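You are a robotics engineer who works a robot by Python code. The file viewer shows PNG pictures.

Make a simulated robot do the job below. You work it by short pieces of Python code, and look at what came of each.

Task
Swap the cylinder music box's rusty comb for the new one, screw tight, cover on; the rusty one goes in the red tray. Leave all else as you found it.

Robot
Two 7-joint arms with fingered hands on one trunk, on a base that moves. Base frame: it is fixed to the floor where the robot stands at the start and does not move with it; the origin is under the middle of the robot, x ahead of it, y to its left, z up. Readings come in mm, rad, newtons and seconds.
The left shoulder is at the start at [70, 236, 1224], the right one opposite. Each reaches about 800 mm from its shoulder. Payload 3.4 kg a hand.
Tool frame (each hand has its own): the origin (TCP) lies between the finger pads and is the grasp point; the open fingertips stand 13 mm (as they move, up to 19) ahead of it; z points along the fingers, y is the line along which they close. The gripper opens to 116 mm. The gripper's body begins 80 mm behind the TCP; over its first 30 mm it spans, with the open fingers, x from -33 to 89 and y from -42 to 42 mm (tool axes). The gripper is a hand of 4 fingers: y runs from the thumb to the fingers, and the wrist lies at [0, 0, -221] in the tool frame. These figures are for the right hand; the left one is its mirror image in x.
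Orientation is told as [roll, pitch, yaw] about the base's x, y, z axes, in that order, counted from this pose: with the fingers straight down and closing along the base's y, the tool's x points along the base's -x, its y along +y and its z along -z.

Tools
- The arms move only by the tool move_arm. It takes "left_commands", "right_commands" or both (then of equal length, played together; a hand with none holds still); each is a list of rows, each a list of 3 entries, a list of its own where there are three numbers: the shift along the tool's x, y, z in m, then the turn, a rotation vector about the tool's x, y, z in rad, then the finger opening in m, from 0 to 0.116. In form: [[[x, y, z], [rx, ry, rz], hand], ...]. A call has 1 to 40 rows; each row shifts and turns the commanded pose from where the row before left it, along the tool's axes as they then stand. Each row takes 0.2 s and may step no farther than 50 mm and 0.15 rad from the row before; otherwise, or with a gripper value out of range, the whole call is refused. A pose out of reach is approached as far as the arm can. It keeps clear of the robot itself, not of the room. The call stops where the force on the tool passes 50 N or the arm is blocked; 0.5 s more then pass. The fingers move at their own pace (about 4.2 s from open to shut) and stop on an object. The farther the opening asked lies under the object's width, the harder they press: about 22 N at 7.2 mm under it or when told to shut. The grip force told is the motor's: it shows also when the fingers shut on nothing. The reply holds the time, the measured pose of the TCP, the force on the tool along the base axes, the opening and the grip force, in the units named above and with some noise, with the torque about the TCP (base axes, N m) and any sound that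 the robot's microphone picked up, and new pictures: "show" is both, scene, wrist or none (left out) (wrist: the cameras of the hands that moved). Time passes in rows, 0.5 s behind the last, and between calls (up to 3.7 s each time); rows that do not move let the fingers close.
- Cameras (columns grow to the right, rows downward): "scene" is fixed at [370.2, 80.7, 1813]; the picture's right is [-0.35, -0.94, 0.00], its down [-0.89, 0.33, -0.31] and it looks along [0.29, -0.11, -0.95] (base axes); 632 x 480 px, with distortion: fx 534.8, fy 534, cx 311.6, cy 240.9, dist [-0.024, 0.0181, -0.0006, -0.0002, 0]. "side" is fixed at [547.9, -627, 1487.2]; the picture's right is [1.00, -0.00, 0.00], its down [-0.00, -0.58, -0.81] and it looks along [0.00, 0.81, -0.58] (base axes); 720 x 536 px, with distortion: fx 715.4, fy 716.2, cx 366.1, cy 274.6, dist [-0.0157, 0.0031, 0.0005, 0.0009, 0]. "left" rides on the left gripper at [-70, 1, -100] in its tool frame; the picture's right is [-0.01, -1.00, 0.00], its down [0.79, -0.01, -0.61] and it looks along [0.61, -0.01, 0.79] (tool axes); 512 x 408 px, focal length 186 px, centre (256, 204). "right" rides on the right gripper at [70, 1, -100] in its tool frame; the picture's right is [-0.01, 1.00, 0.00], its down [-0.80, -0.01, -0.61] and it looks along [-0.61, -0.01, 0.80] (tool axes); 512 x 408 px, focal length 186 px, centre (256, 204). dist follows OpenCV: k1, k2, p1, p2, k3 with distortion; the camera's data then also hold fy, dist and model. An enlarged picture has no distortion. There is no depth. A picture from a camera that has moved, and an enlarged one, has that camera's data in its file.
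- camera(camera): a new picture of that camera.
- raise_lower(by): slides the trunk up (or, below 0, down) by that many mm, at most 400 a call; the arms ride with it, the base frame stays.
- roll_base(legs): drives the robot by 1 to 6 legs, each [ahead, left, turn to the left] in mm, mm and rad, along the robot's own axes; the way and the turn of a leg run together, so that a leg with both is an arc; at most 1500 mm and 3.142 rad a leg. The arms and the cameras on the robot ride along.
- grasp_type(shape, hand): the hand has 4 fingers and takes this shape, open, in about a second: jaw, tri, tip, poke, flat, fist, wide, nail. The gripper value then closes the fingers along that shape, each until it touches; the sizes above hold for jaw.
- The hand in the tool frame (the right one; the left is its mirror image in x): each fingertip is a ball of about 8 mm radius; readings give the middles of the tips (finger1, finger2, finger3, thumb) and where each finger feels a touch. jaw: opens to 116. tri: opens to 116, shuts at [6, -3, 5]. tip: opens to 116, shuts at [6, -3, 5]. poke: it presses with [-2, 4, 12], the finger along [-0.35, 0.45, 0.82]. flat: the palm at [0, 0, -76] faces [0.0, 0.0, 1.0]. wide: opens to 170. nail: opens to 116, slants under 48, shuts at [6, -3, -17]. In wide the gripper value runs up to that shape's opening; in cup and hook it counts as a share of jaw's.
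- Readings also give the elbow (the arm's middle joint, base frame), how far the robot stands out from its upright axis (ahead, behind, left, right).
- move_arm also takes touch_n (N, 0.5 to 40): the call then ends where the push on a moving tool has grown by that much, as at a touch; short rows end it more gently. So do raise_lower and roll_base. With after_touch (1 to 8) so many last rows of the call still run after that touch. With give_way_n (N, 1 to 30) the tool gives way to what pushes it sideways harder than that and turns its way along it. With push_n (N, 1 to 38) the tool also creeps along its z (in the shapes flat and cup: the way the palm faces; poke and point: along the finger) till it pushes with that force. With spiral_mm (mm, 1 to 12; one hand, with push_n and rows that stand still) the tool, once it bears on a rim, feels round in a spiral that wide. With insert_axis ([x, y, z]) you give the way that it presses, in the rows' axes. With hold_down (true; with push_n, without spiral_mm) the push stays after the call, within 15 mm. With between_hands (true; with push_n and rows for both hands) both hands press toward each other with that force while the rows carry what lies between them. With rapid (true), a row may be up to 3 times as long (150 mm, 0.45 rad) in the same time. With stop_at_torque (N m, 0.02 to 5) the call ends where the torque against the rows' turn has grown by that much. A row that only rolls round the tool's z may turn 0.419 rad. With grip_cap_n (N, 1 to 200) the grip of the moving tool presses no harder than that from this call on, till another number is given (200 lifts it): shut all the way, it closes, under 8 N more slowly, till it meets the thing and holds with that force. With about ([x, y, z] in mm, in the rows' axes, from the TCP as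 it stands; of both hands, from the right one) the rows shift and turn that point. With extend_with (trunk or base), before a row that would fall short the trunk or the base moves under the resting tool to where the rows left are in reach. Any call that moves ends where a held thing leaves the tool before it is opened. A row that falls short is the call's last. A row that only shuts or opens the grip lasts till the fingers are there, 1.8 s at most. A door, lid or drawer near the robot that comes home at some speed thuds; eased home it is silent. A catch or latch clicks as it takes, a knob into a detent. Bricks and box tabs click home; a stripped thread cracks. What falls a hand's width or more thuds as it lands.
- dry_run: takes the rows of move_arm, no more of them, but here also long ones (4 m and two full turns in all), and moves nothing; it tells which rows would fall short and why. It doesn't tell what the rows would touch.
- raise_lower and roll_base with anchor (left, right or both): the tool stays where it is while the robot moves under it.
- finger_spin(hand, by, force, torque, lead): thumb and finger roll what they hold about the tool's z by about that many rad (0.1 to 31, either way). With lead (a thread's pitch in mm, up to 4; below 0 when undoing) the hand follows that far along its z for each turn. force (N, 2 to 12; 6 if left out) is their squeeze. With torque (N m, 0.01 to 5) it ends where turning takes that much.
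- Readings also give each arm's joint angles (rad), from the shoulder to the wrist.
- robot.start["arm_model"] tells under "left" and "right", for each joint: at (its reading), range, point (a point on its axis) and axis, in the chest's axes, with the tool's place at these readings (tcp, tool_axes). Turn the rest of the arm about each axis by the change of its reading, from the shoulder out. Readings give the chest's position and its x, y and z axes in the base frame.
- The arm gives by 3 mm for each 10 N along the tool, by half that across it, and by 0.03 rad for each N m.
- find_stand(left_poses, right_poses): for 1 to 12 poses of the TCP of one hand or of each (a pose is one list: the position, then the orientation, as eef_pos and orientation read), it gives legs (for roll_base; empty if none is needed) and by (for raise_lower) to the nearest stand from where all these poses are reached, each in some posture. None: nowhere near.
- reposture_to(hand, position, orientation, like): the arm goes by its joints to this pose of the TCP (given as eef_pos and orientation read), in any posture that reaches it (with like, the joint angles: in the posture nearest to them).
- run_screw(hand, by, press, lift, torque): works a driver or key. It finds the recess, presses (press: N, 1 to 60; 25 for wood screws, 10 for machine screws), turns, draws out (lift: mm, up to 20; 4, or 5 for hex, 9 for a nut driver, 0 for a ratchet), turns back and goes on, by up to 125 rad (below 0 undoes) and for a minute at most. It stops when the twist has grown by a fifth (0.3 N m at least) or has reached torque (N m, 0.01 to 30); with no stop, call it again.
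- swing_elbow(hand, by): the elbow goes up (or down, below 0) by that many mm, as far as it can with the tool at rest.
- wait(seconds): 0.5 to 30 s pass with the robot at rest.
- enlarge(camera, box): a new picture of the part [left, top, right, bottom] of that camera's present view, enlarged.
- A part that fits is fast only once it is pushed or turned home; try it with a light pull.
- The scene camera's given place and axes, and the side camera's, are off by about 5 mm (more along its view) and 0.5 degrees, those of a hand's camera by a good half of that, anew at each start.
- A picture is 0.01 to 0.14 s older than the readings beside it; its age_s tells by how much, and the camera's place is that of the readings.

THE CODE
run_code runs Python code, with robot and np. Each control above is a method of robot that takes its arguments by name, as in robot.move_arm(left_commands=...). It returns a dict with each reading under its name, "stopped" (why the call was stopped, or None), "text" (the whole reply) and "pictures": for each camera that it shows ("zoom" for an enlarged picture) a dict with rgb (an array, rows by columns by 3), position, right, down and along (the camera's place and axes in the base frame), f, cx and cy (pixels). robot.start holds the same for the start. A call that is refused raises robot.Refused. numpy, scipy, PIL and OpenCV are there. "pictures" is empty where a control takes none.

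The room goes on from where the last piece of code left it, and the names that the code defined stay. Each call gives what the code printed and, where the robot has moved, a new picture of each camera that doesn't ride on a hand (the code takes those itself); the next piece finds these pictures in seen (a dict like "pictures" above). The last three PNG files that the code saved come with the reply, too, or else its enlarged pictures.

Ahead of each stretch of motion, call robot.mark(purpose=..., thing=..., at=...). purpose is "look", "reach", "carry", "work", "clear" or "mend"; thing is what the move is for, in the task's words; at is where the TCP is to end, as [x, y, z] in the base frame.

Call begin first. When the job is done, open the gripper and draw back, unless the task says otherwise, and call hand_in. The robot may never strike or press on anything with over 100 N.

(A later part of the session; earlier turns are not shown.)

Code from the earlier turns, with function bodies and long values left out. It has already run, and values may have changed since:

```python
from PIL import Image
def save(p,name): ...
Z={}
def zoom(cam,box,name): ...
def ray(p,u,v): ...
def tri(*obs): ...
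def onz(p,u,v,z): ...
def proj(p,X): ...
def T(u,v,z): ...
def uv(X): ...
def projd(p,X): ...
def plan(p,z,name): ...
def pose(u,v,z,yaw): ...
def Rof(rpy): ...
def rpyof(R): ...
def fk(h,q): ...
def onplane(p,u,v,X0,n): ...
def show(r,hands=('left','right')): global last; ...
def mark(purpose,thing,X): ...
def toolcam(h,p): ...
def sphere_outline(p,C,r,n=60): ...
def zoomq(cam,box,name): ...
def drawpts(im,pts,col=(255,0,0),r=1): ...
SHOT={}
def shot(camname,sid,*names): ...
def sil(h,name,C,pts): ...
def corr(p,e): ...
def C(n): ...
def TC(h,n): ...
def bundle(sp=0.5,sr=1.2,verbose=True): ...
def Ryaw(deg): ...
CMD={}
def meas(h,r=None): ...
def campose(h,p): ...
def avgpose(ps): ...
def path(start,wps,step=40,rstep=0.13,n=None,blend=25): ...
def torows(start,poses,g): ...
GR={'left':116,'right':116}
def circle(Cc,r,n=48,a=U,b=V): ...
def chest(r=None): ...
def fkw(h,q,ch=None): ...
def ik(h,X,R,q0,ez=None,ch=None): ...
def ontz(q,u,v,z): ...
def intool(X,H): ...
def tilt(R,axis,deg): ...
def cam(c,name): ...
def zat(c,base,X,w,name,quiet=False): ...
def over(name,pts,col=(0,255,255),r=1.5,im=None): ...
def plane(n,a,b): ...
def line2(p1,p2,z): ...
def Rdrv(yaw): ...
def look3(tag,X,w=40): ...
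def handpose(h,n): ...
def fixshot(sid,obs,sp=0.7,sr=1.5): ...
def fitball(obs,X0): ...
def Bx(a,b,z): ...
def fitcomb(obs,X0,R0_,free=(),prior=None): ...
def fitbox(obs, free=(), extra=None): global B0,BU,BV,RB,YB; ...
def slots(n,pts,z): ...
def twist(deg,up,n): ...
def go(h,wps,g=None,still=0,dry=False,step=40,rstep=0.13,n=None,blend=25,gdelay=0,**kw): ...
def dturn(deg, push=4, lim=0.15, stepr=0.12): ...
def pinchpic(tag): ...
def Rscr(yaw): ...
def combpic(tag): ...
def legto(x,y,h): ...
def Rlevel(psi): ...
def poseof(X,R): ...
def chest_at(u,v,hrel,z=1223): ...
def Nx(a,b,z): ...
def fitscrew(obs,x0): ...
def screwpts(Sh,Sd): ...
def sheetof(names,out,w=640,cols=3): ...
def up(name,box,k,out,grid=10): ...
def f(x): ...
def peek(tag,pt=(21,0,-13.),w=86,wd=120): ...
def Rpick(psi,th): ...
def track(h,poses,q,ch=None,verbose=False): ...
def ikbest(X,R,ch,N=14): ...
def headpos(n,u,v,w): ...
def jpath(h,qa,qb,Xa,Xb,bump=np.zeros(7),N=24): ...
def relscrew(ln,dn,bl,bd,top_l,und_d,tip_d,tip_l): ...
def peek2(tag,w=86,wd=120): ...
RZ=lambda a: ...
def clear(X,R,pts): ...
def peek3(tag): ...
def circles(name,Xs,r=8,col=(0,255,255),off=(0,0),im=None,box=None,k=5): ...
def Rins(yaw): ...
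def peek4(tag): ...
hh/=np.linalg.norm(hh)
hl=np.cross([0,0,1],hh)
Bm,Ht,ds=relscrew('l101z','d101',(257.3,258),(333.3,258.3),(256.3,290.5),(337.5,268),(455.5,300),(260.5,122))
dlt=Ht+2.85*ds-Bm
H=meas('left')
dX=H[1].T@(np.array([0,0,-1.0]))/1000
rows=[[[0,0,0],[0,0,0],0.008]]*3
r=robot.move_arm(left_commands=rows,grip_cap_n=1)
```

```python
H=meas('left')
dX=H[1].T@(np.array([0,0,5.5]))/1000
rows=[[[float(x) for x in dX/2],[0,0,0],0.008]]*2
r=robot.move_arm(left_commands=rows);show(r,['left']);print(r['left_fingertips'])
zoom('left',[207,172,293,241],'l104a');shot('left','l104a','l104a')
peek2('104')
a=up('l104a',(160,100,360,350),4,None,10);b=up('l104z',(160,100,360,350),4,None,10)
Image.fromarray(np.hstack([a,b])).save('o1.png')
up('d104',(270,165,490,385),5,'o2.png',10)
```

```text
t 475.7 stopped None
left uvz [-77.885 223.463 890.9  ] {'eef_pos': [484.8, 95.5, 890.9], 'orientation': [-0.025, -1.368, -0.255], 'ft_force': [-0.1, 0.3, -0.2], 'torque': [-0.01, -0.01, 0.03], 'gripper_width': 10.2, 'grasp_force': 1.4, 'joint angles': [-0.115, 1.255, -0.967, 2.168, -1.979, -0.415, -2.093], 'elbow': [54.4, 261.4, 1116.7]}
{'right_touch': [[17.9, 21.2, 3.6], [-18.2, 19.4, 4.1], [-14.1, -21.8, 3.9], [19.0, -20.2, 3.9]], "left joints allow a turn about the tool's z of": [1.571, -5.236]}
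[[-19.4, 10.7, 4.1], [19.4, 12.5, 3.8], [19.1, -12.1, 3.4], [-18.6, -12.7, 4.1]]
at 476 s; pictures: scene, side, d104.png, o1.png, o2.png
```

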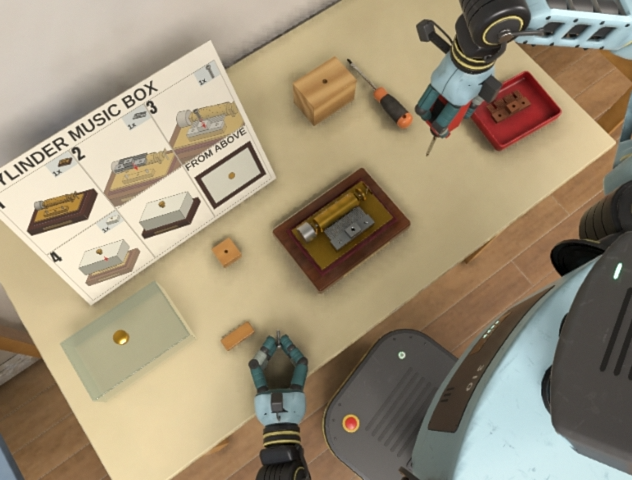

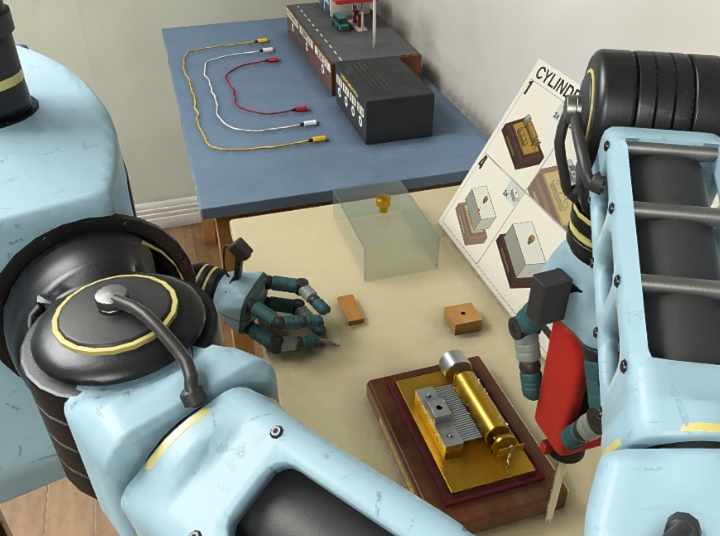

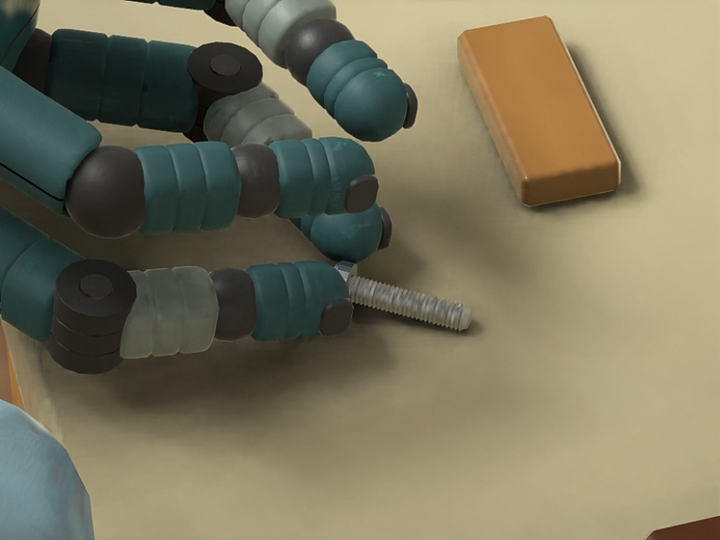

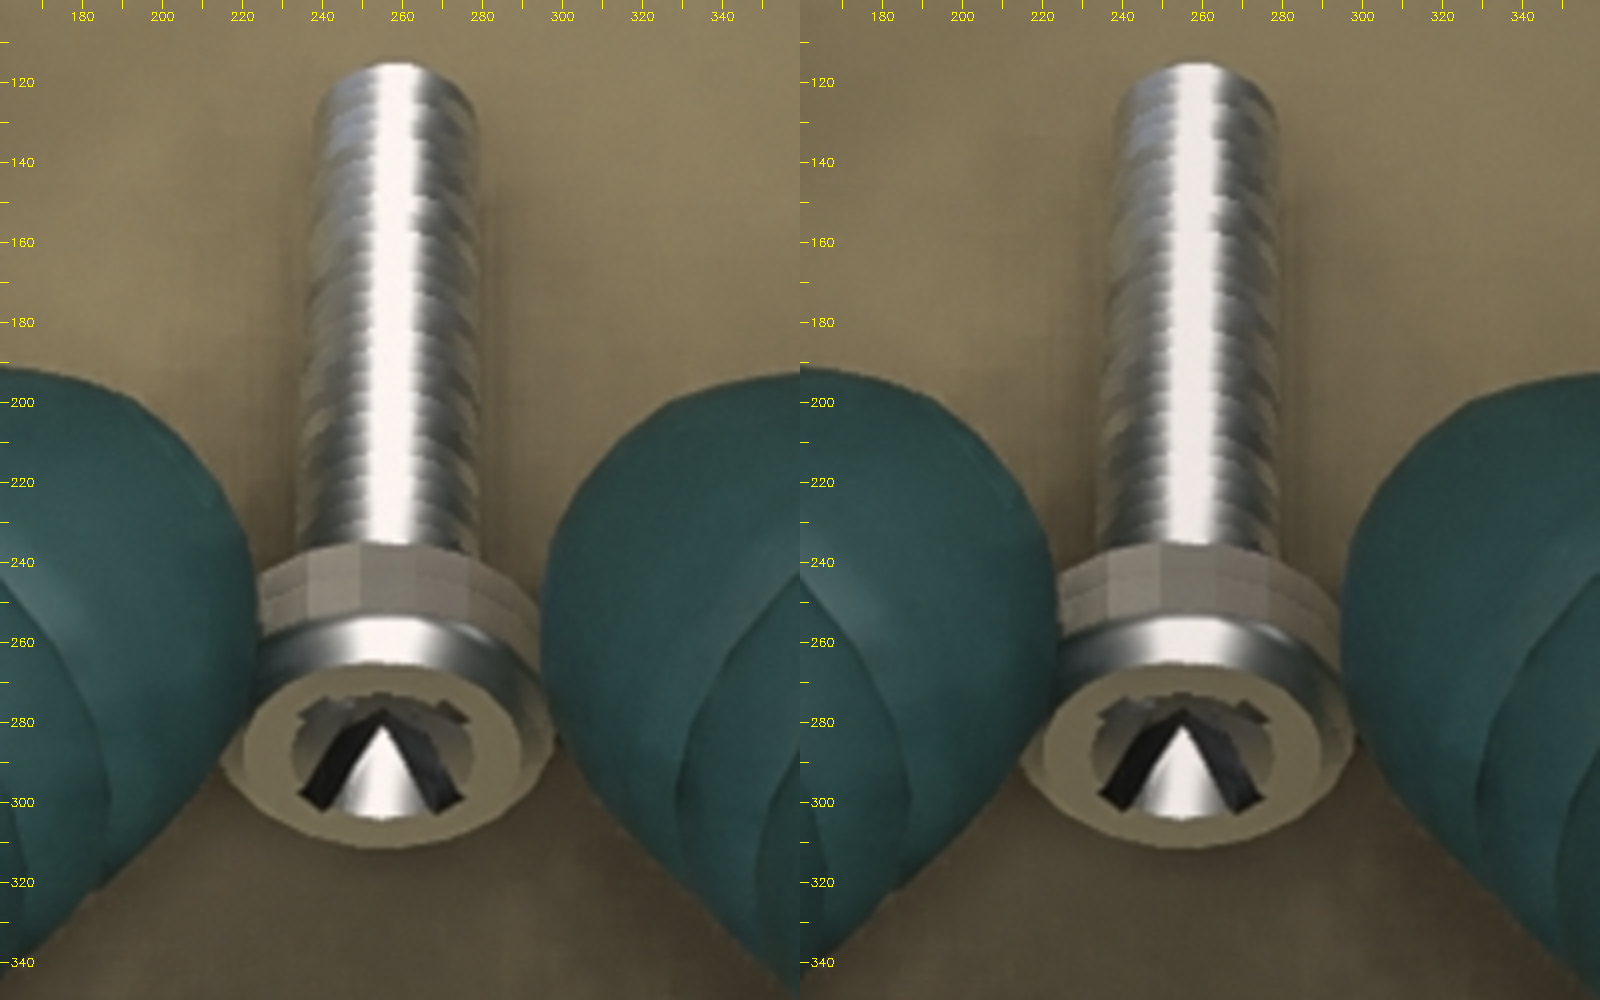

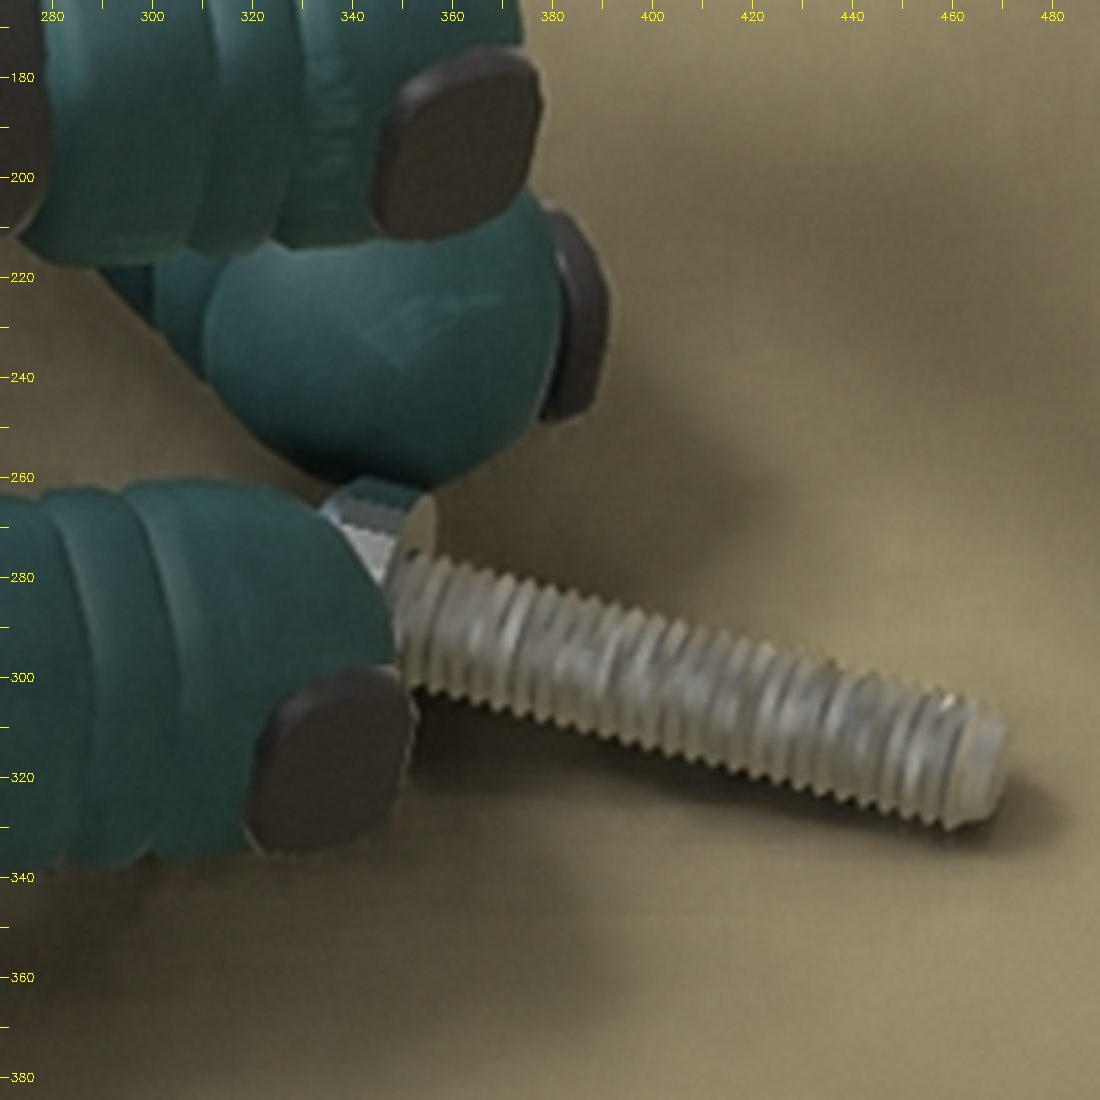

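```python
sheetof(['l53','r53','l54','l54z','d54','D55'],'o1.png')
ims=[]
for n in ('l50','l51','l52','l53'):
    im=up(n,(228,145,274,185),16,None,2);ims.append(im)
Image.fromarray(np.vstack([np.hstack(ims[:2]),np.hstack(ims[2:])])).save('o2.png')
for n in ('l48','l49','l50','l51','l52','l53','l54z','l54','l55z'):
    H=campose('left',Z[n]);print(n,uv(H[0]),np.degrees(rpyof(H[1])).round(1))
```

```text
l48 [  6.497 -20.777 951.235] [  0.1   0.1 107.3]
l49 [  6.003 -21.126 945.122] [  0.2   0.1 107.4]
l50 [  6.027 -19.38  945.752] [  0.2   0.  107.4]
l51 [  5.663 -20.296 948.007] [  0.1   0.1 107.3]
l52 [  5.765 -19.448 953.327] [  0.2   0.  107.3]
l53 [  5.367 -19.777 974.678] [  0.1   0.1 107.4]
l54z [-20.213 163.66  982.122] [ 3.1  0.3 43.5]
l54 [-20.213 163.66  982.122] [ 3.1  0.3 43.5]
l55z [-20.213 163.66  982.122] [ 3.1  0.3 43.5]
at 476 s; pictures: o1.png, o2.png
```

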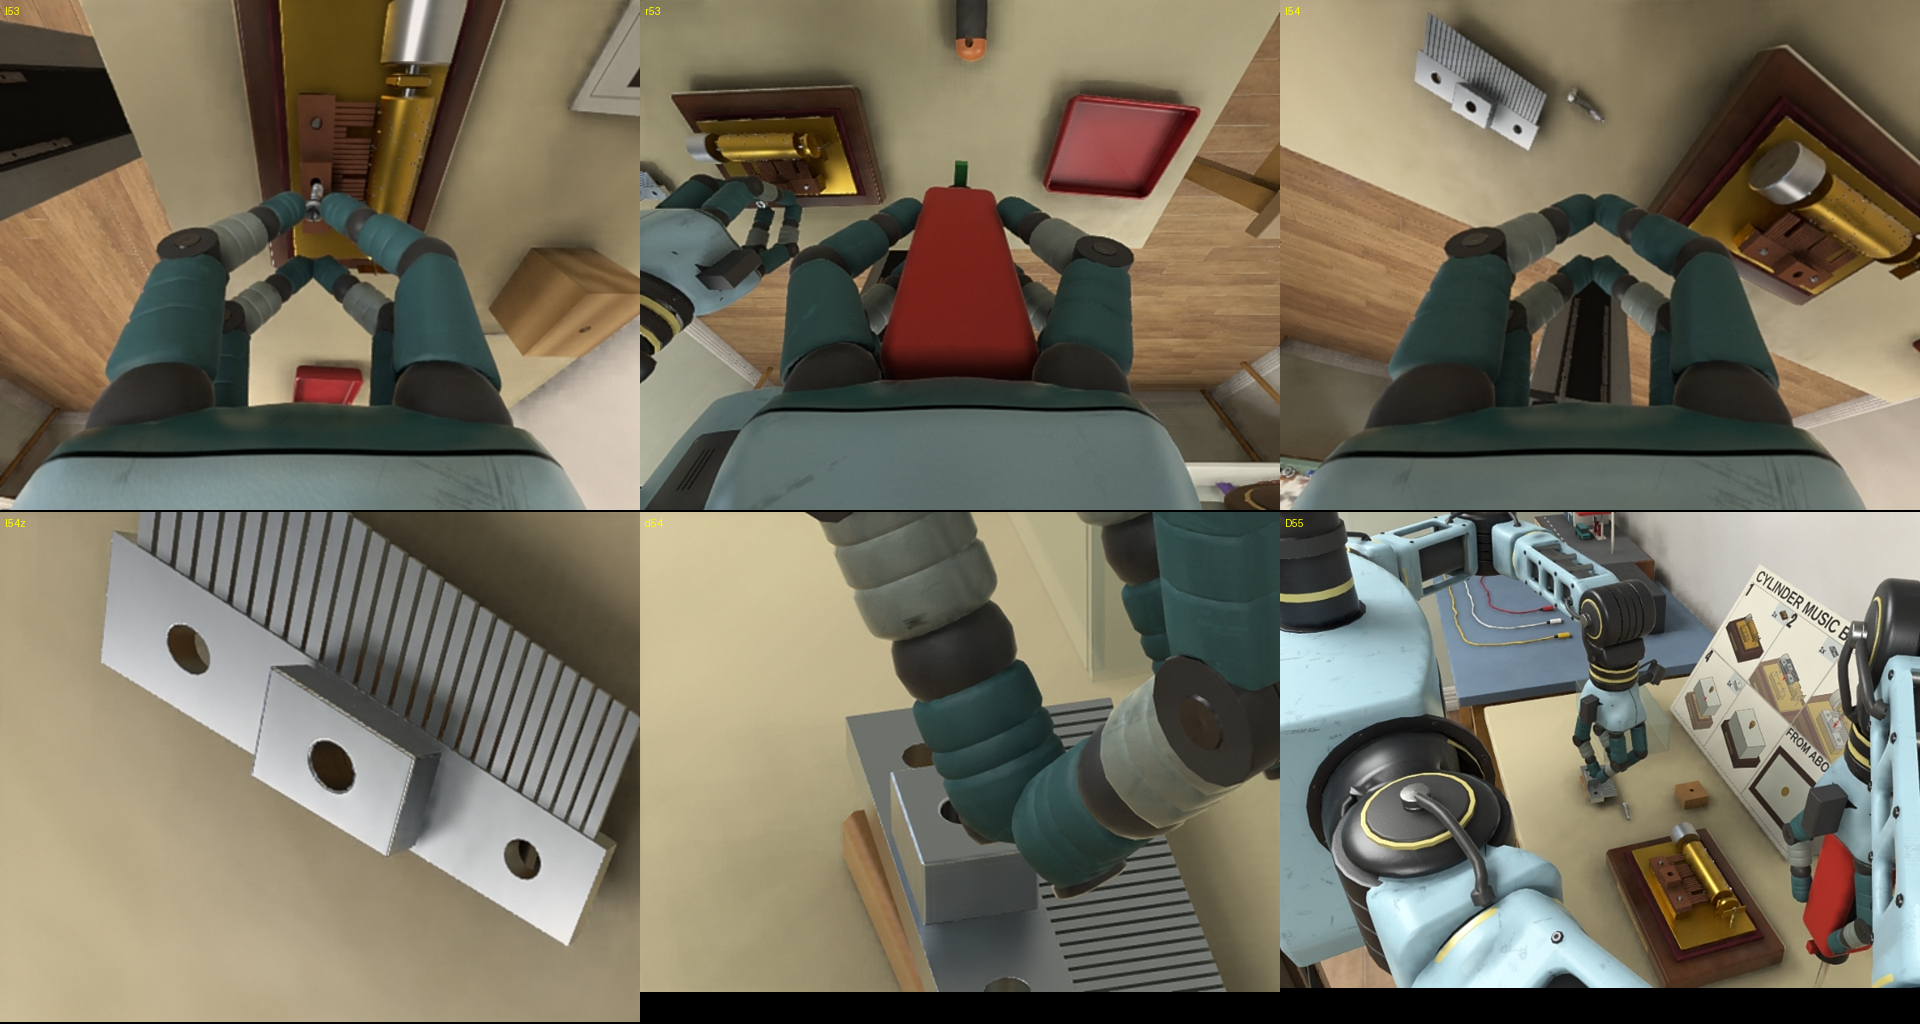

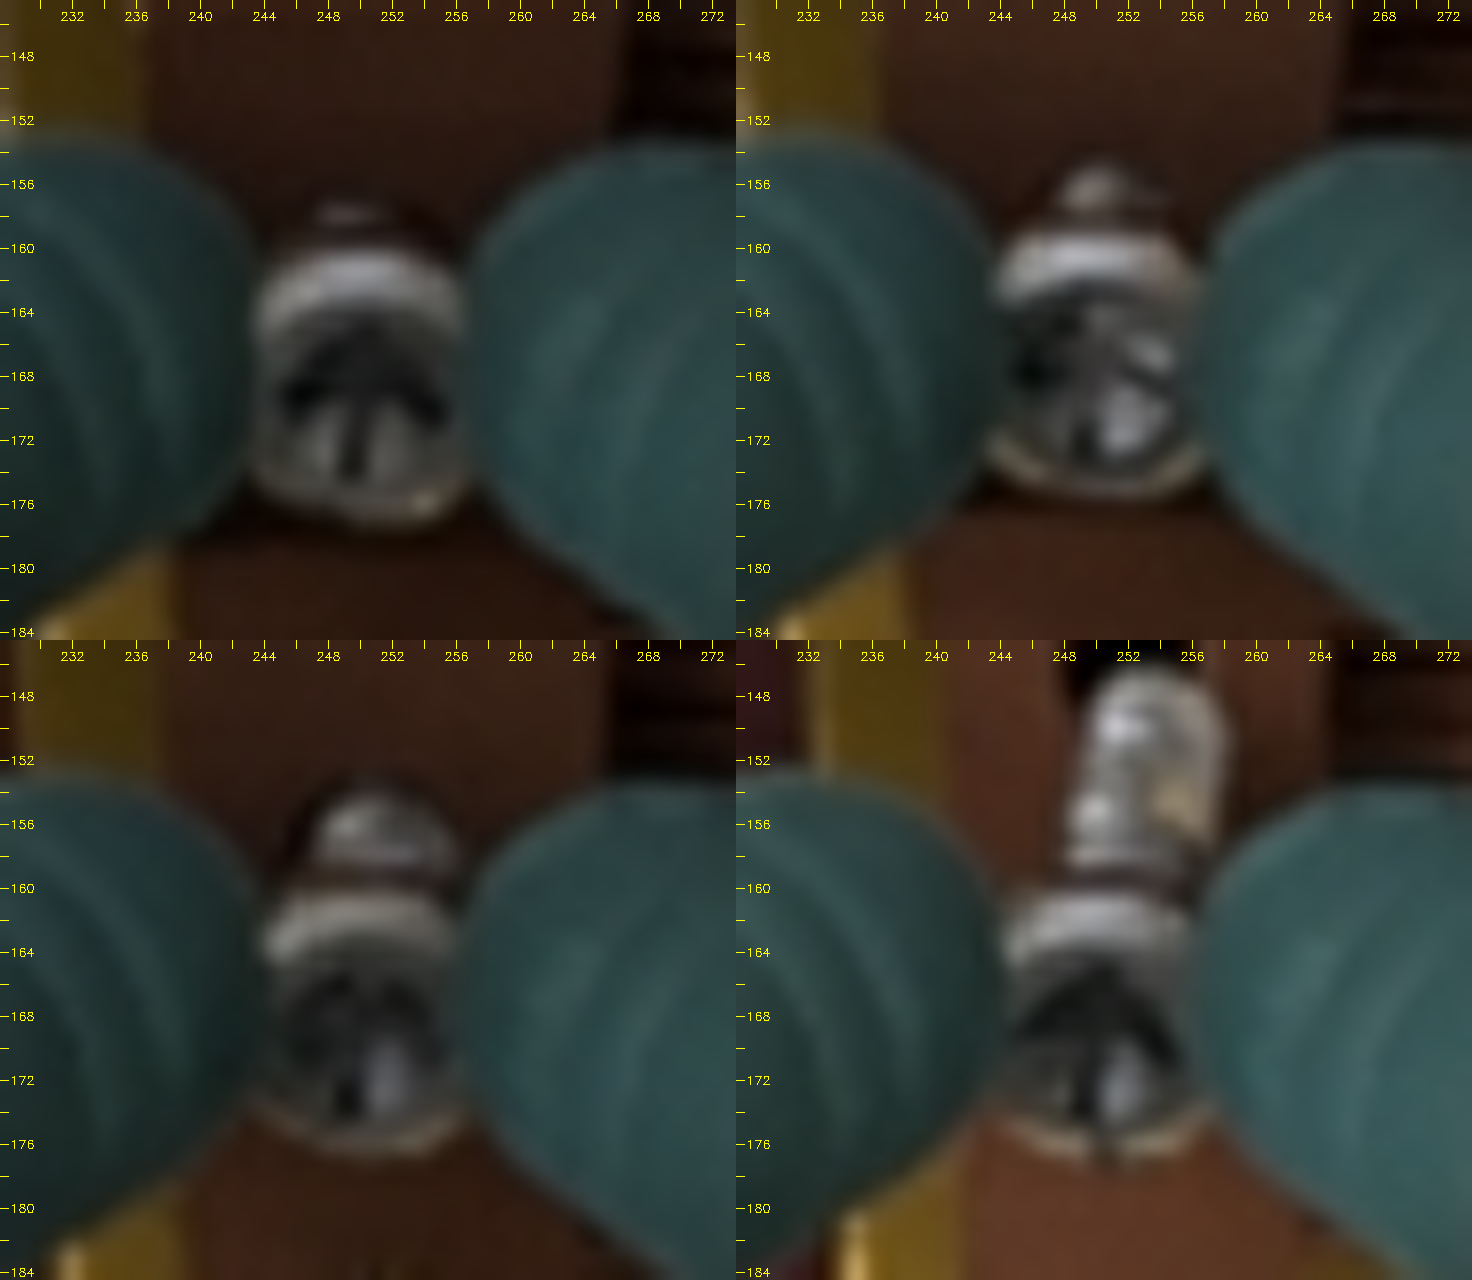

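```python
H=meas('left');CMD['left']=H
X1=H[0]+0.9*hh+0.4*hl+[0,0,-6.0]
mark('mend','screw',X1)
rows=[[[0,0,0],[0,0,0],0.016]]+torows(H,path(H,[(X1,H[1])],n=3),16)+[[[0,0,0],[0,0,0],0.016]]*2
r=robot.move_arm(left_commands=rows,grip_cap_n=200);GR['left']=16;show(r,['left'])
peek2('105')
up('l105z',(80,90,440,330),4,'o1.png',10)
up('d105',(270,165,490,385),5,'o2.png',10)
```

```text
t 477.9 stopped None
left uvz [-76.405 222.099 886.7  ] {'eef_pos': [486.6, 94.6, 886.7], 'orientation': [-0.023, -1.368, -0.257], 'ft_force': [-1.0, 0.6, 1.5], 'torque': [0.0, 0.01, 0.01], 'gripper_width': 16.4, 'grasp_force': 0.0, 'joint angles': [-0.106, 1.236, -0.974, 2.147, -1.997, -0.414, -2.082], 'elbow': [56.7, 259.7, 1111.4]}
{'left_mean force': [-0.36, -0.12, 0.99], 'left_touch': [None, [25.8, 16.1, 5.8], [25.7, -15.7, 5.7], None], 'right_mean force': [-0.13, 0.16, -2.95], 'right_touch': [[17.7, 21.6, 4.8], [-17.6, 19.2, 4.0], [-14.9, -21.6, 4.2], [18.2, -19.9, 3.6]], "left joints allow a turn about the tool's z of": [1.571, -5.061]}
at 478 s; pictures: scene, side, d105.png, o1.png, o2.png
```

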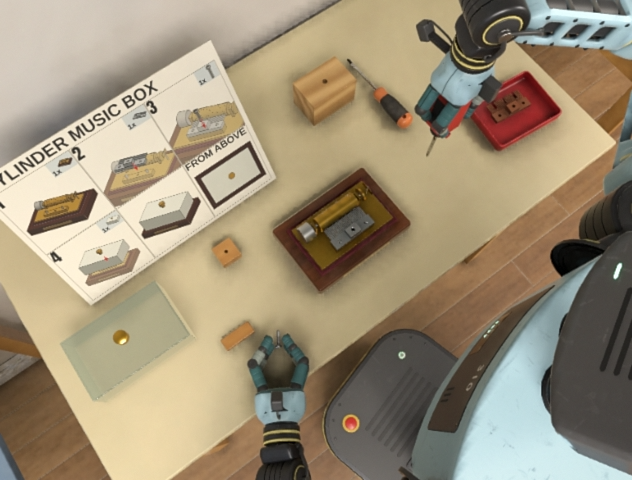

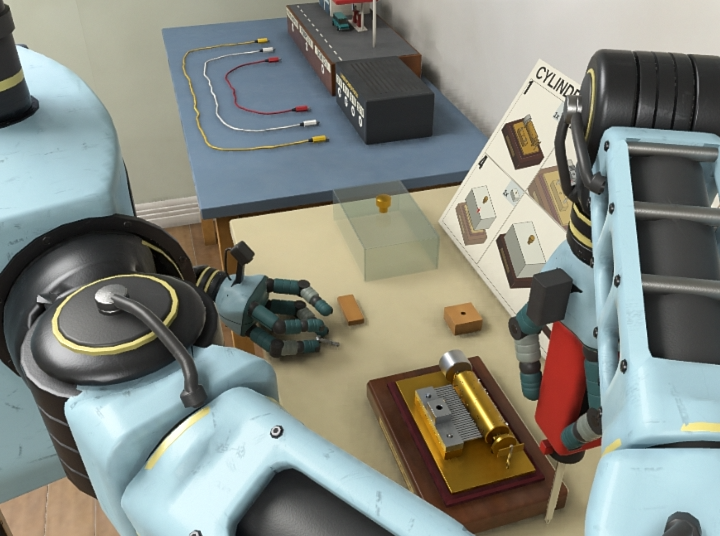

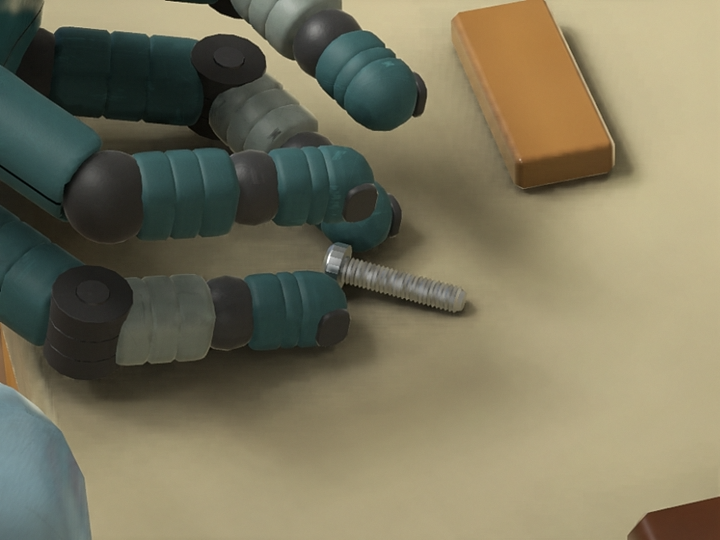

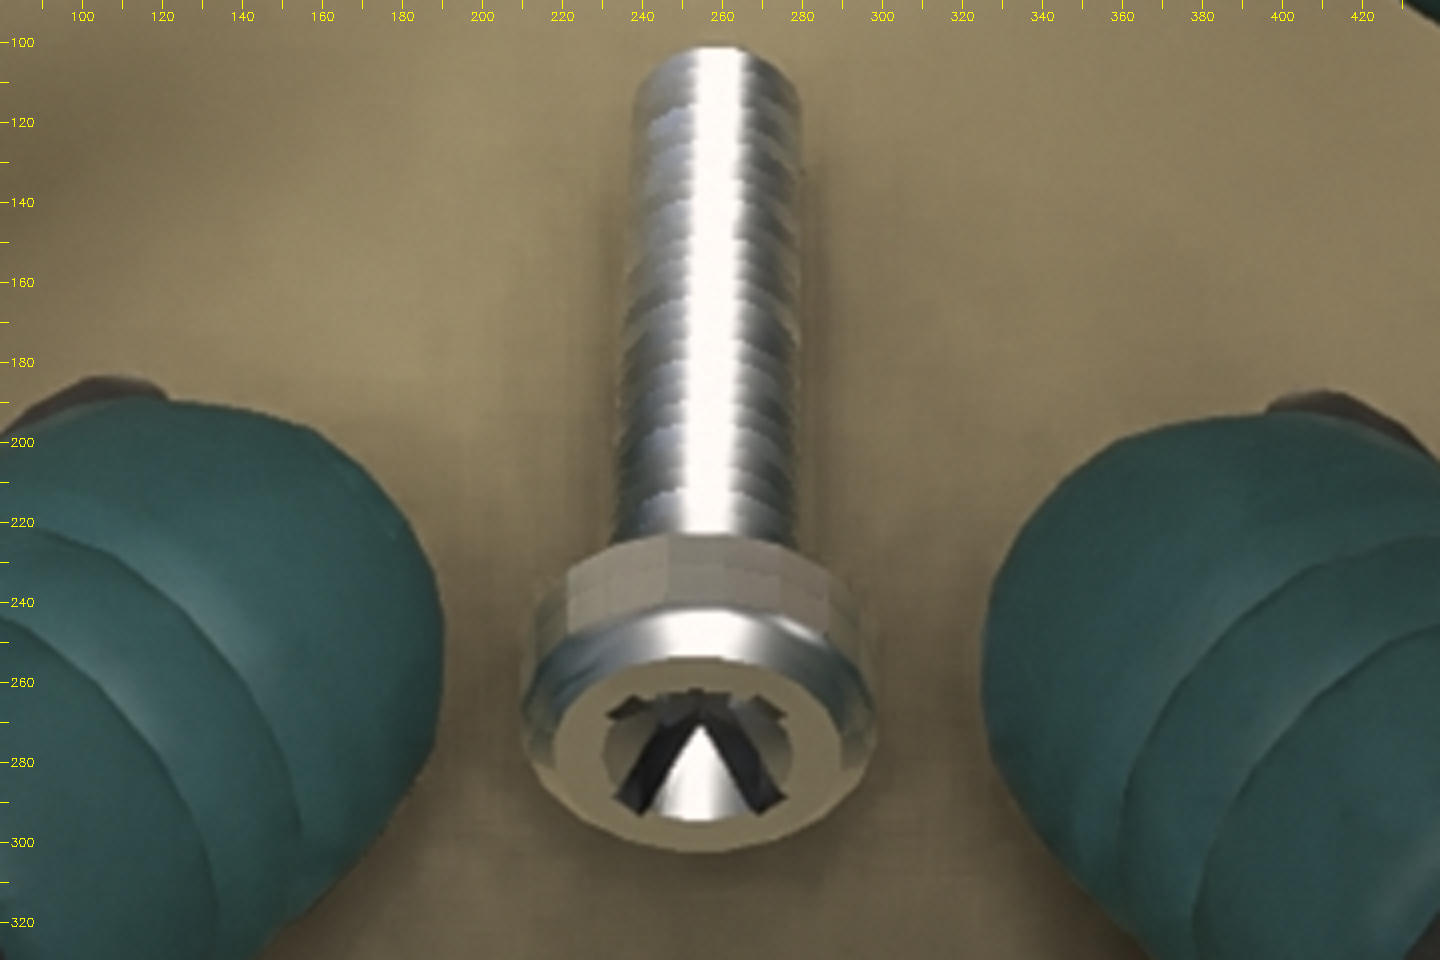

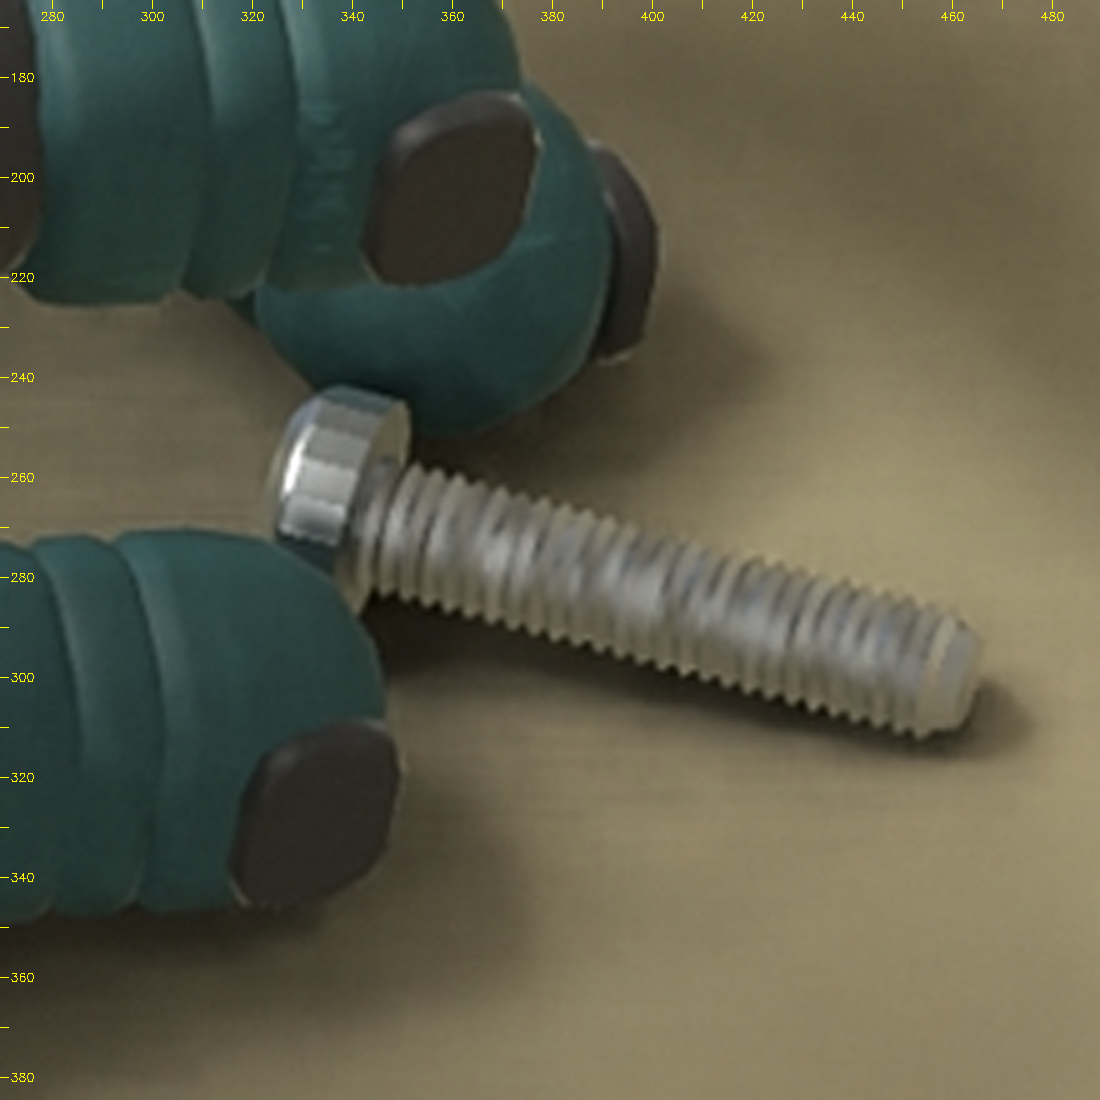

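```python
Bm,Ht,ds=relscrew('l105z','d105',(257.5,259.3),(334.3,261.5),(253.7,277.5),(344.3,267.5),(462,300),(258.5,111))
dlt=Ht+2.85*ds-Bm;print(dlt@hh,dlt@hl,dlt[2])
H=meas('left')
dX=H[1].T@(dlt*[1,1,0]+0.6*hh)/1000;dZ=H[1].T@np.array([0,0,-2.6])/1000
rows=[[[float(x) for x in dX],[0,0,0],0.016]]+[[[float(x) for x in dZ/2],[0,0,0],0.016]]*2+[[[0,0,0],[0,0,0],0.016]]+[[[0,0,0],[0,0,0],0.006]]*4
r=robot.move_arm(left_commands=rows);GR['left']=6;show(r,['left']);print(r['left_fingertips'])
DB=[266,296,386,386]
def peek5(tag):
    zoom('left',[207,172,293,241],'l'+tag+'z');shot('left','l'+tag,'l'+tag+'z')
    zoom('side',DB,'d'+tag);shot('side',SHOT['D0'][1],'d'+tag)
    a=up('l'+tag+'z',(150,85,370,335),4,None,10);b=up('d'+tag,(260,150,480,350),5,None,10)
    Image.fromarray(np.hstack([a,b])).save('o1.png')
peek5('106')
```

```text
balls [19.41   0.062  5.245] [-75.158 220.942 866.412] [0.2, 0.2]
[ 0.22   0.275 -0.    -0.037  0.516 -0.494  0.806 -0.799  0.515  0.584]
head top rel. balls (tool axes) [ 1.324  0.4   -1.875] dir [-0.094 -0.002  0.996] len 31.92639477469362 uv [-76.73  222.393 865.49 ]
0.7324383614423965 0.387608307252622 -1.228251282623205
t 480.4 stopped None
left uvz [-74.057 221.942 885.3  ] {'eef_pos': [488.9, 95.1, 885.3], 'orientation': [-0.009, -1.373, -0.271], 'ft_force': [-1.6, 2.1, 8.6], 'torque': [0.06, 0.02, 0.0], 'gripper_width': 6.4, 'grasp_force': 0.2, 'joint angles': [-0.099, 1.229, -0.977, 2.136, -2.009, -0.414, -2.072], 'elbow': [60.9, 260.9, 1113.4]}
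{'left_mean force': [-0.3, 0.45, 7.77], 'left_touch': [None, [23.1, 10.0, 8.1], [23.1, -10.0, 8.4], None], 'right_mean force': [0.07, -0.02, -3.03], 'right_touch': [[18.1, 22.3, 4.2], [-17.9, 19.8, 4.2], [-14.8, -22.2, 3.6], [18.1, -20.4, 3.4]], "left joints allow a turn about the tool's z of": [1.571, -5.061]}
[[-18.5, 10.7, 4.4], [19.4, 12.7, 5.0], [18.9, -11.8, 4.9], [-19.2, -11.8, 4.1]]
at 482 s; pictures: scene, side, l106z.png, d106.png, o1.png
```

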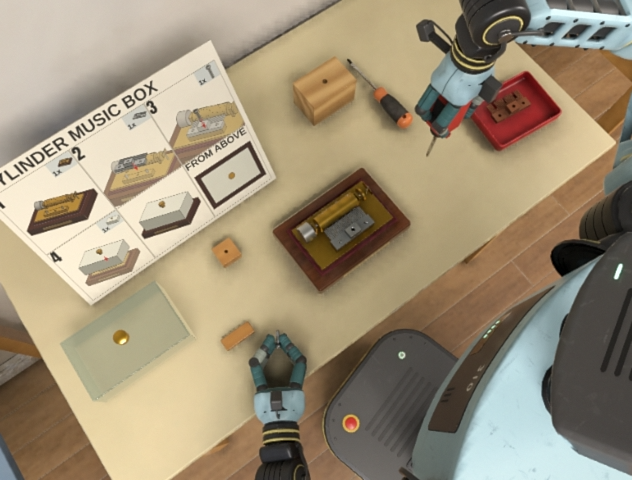

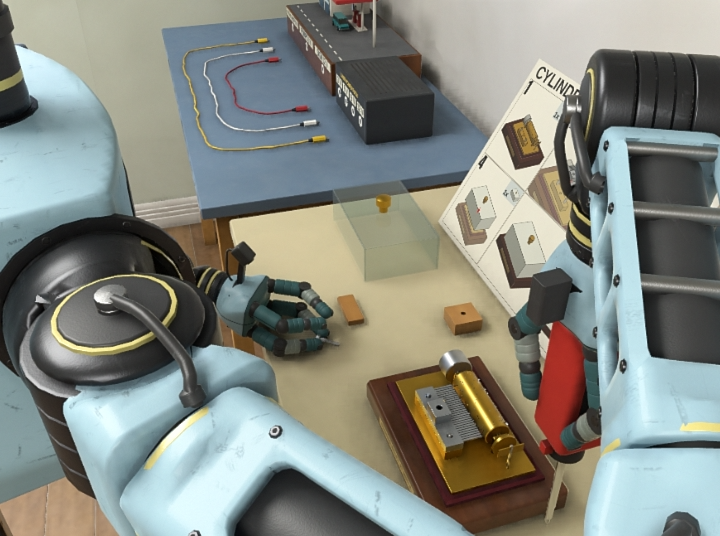

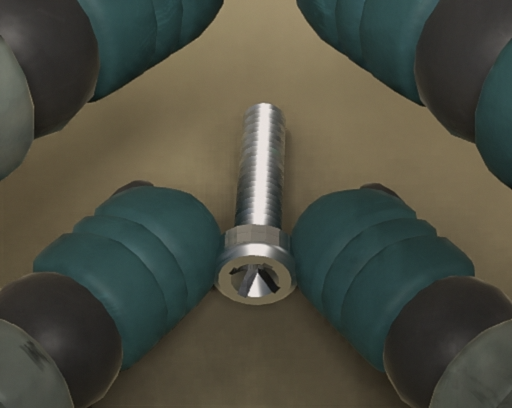

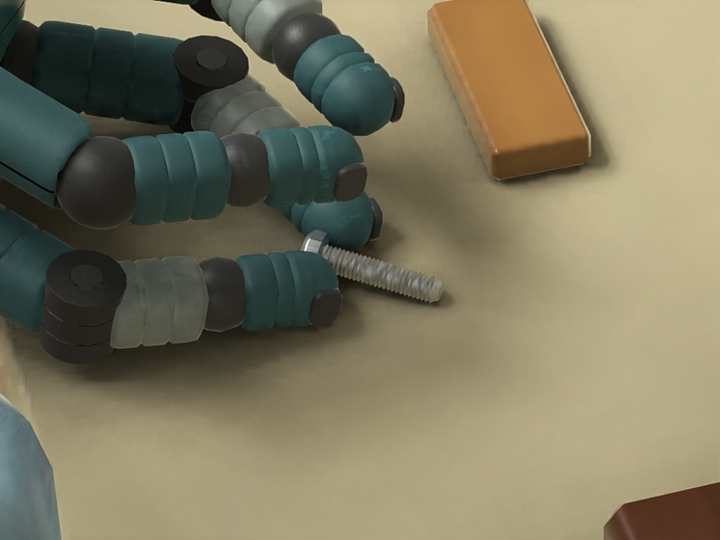

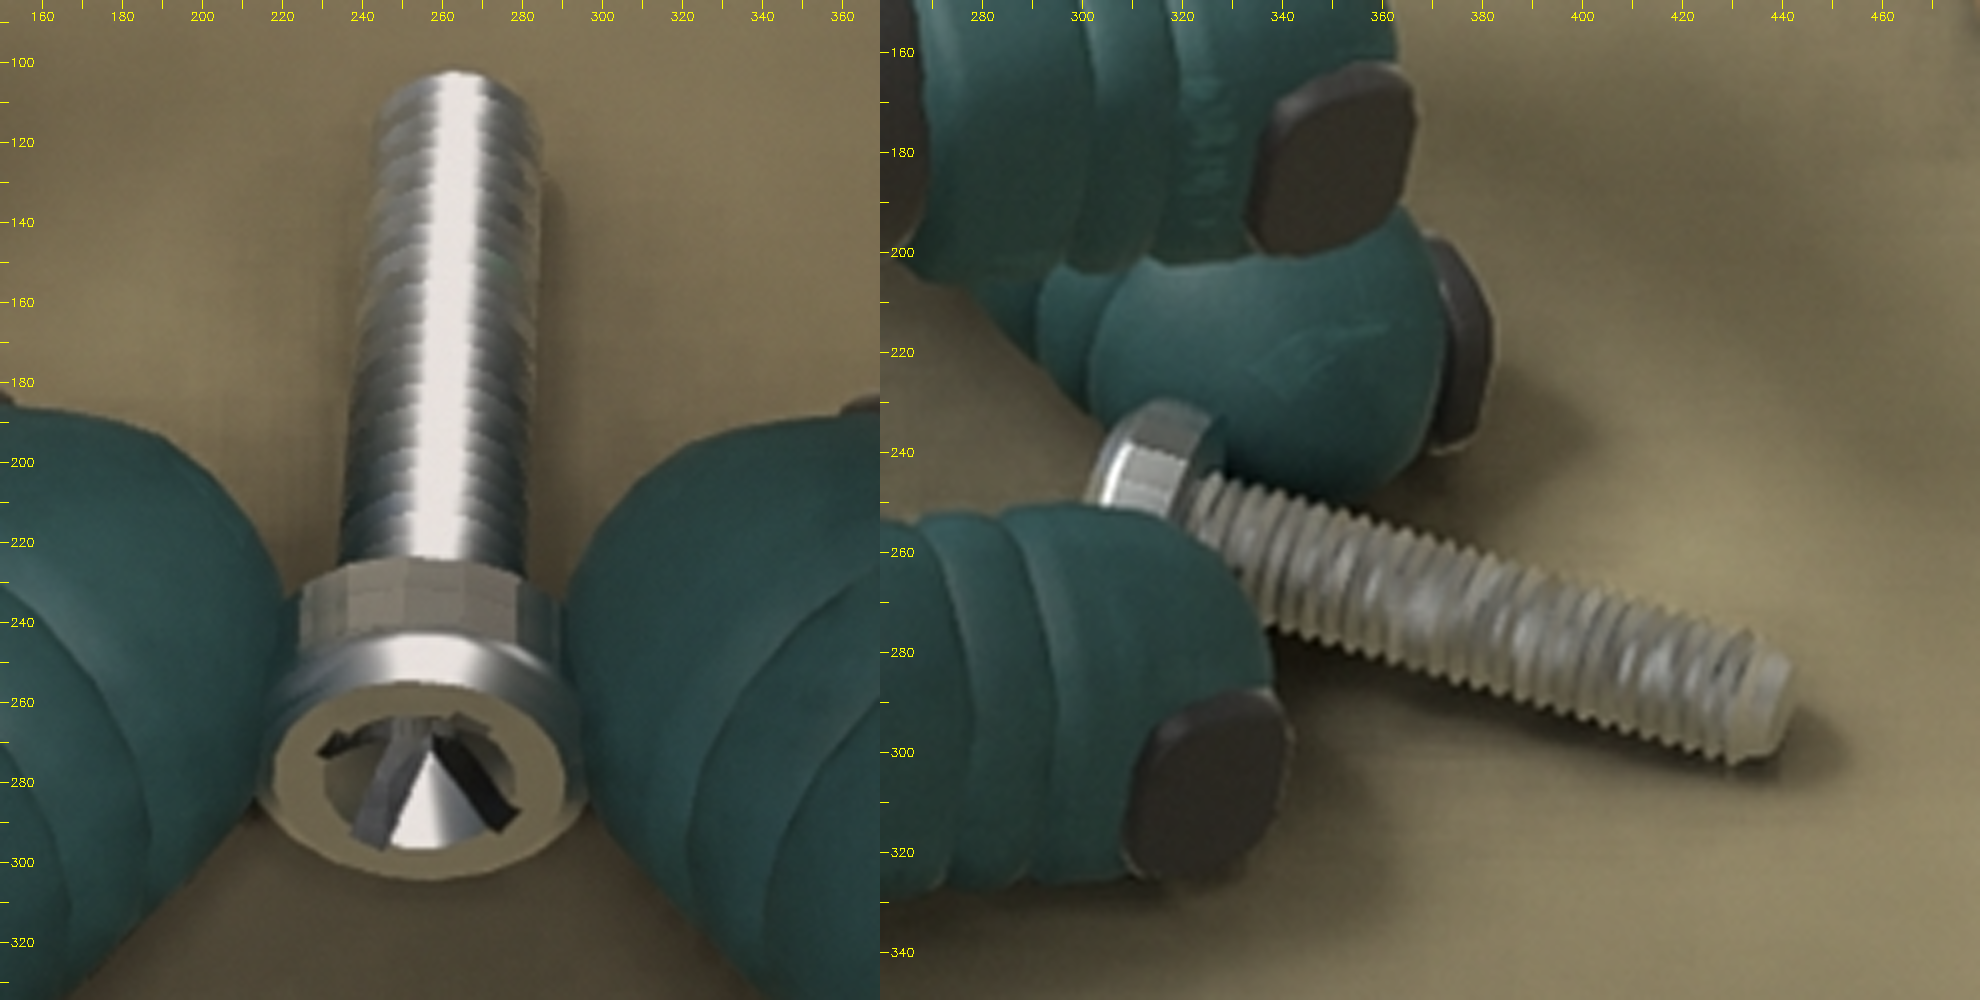

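```python
H=meas('left');dZ=H[1].T@np.array([0,0,3.0])/1000
rows=[[[float(x) for x in dZ],[0,0,0],0.006]]
r=robot.move_arm(left_commands=rows);show(r,['left']);print(r['left_fingertips'])
peek5('107')
```

```text
t 486.0 stopped None
left uvz [-74.815 221.12  886.8  ] {'eef_pos': [488.4, 94.1, 886.8], 'orientation': [-0.022, -1.369, -0.258], 'ft_force': [0.5, 0.6, 1.0], 'torque': [0.04, 0.0, -0.01], 'gripper_width': 7.7, 'grasp_force': 0.0, 'joint angles': [-0.103, 1.232, -0.974, 2.145, -1.997, -0.408, -2.08], 'elbow': [55.5, 262.0, 1110.6]}
{'left_touch': [None, [21.0, 5.5, 4.0], [21.5, -6.0, 4.1], None], 'right_touch': [[18.2, 21.3, 4.3], [-18.1, 20.2, 4.1], [-15.1, -21.8, 4.5], [17.1, -20.0, 3.9]], "left joints allow a turn about the tool's z of": [1.571, -5.061]}
[[-18.5, 10.7, 4.4], [18.7, 11.4, 4.2], [18.9, -11.8, 4.9], [-19.2, -11.8, 4.1]]
at 486 s; pictures: scene, side, l107z.png, d107.png, o1.png
```

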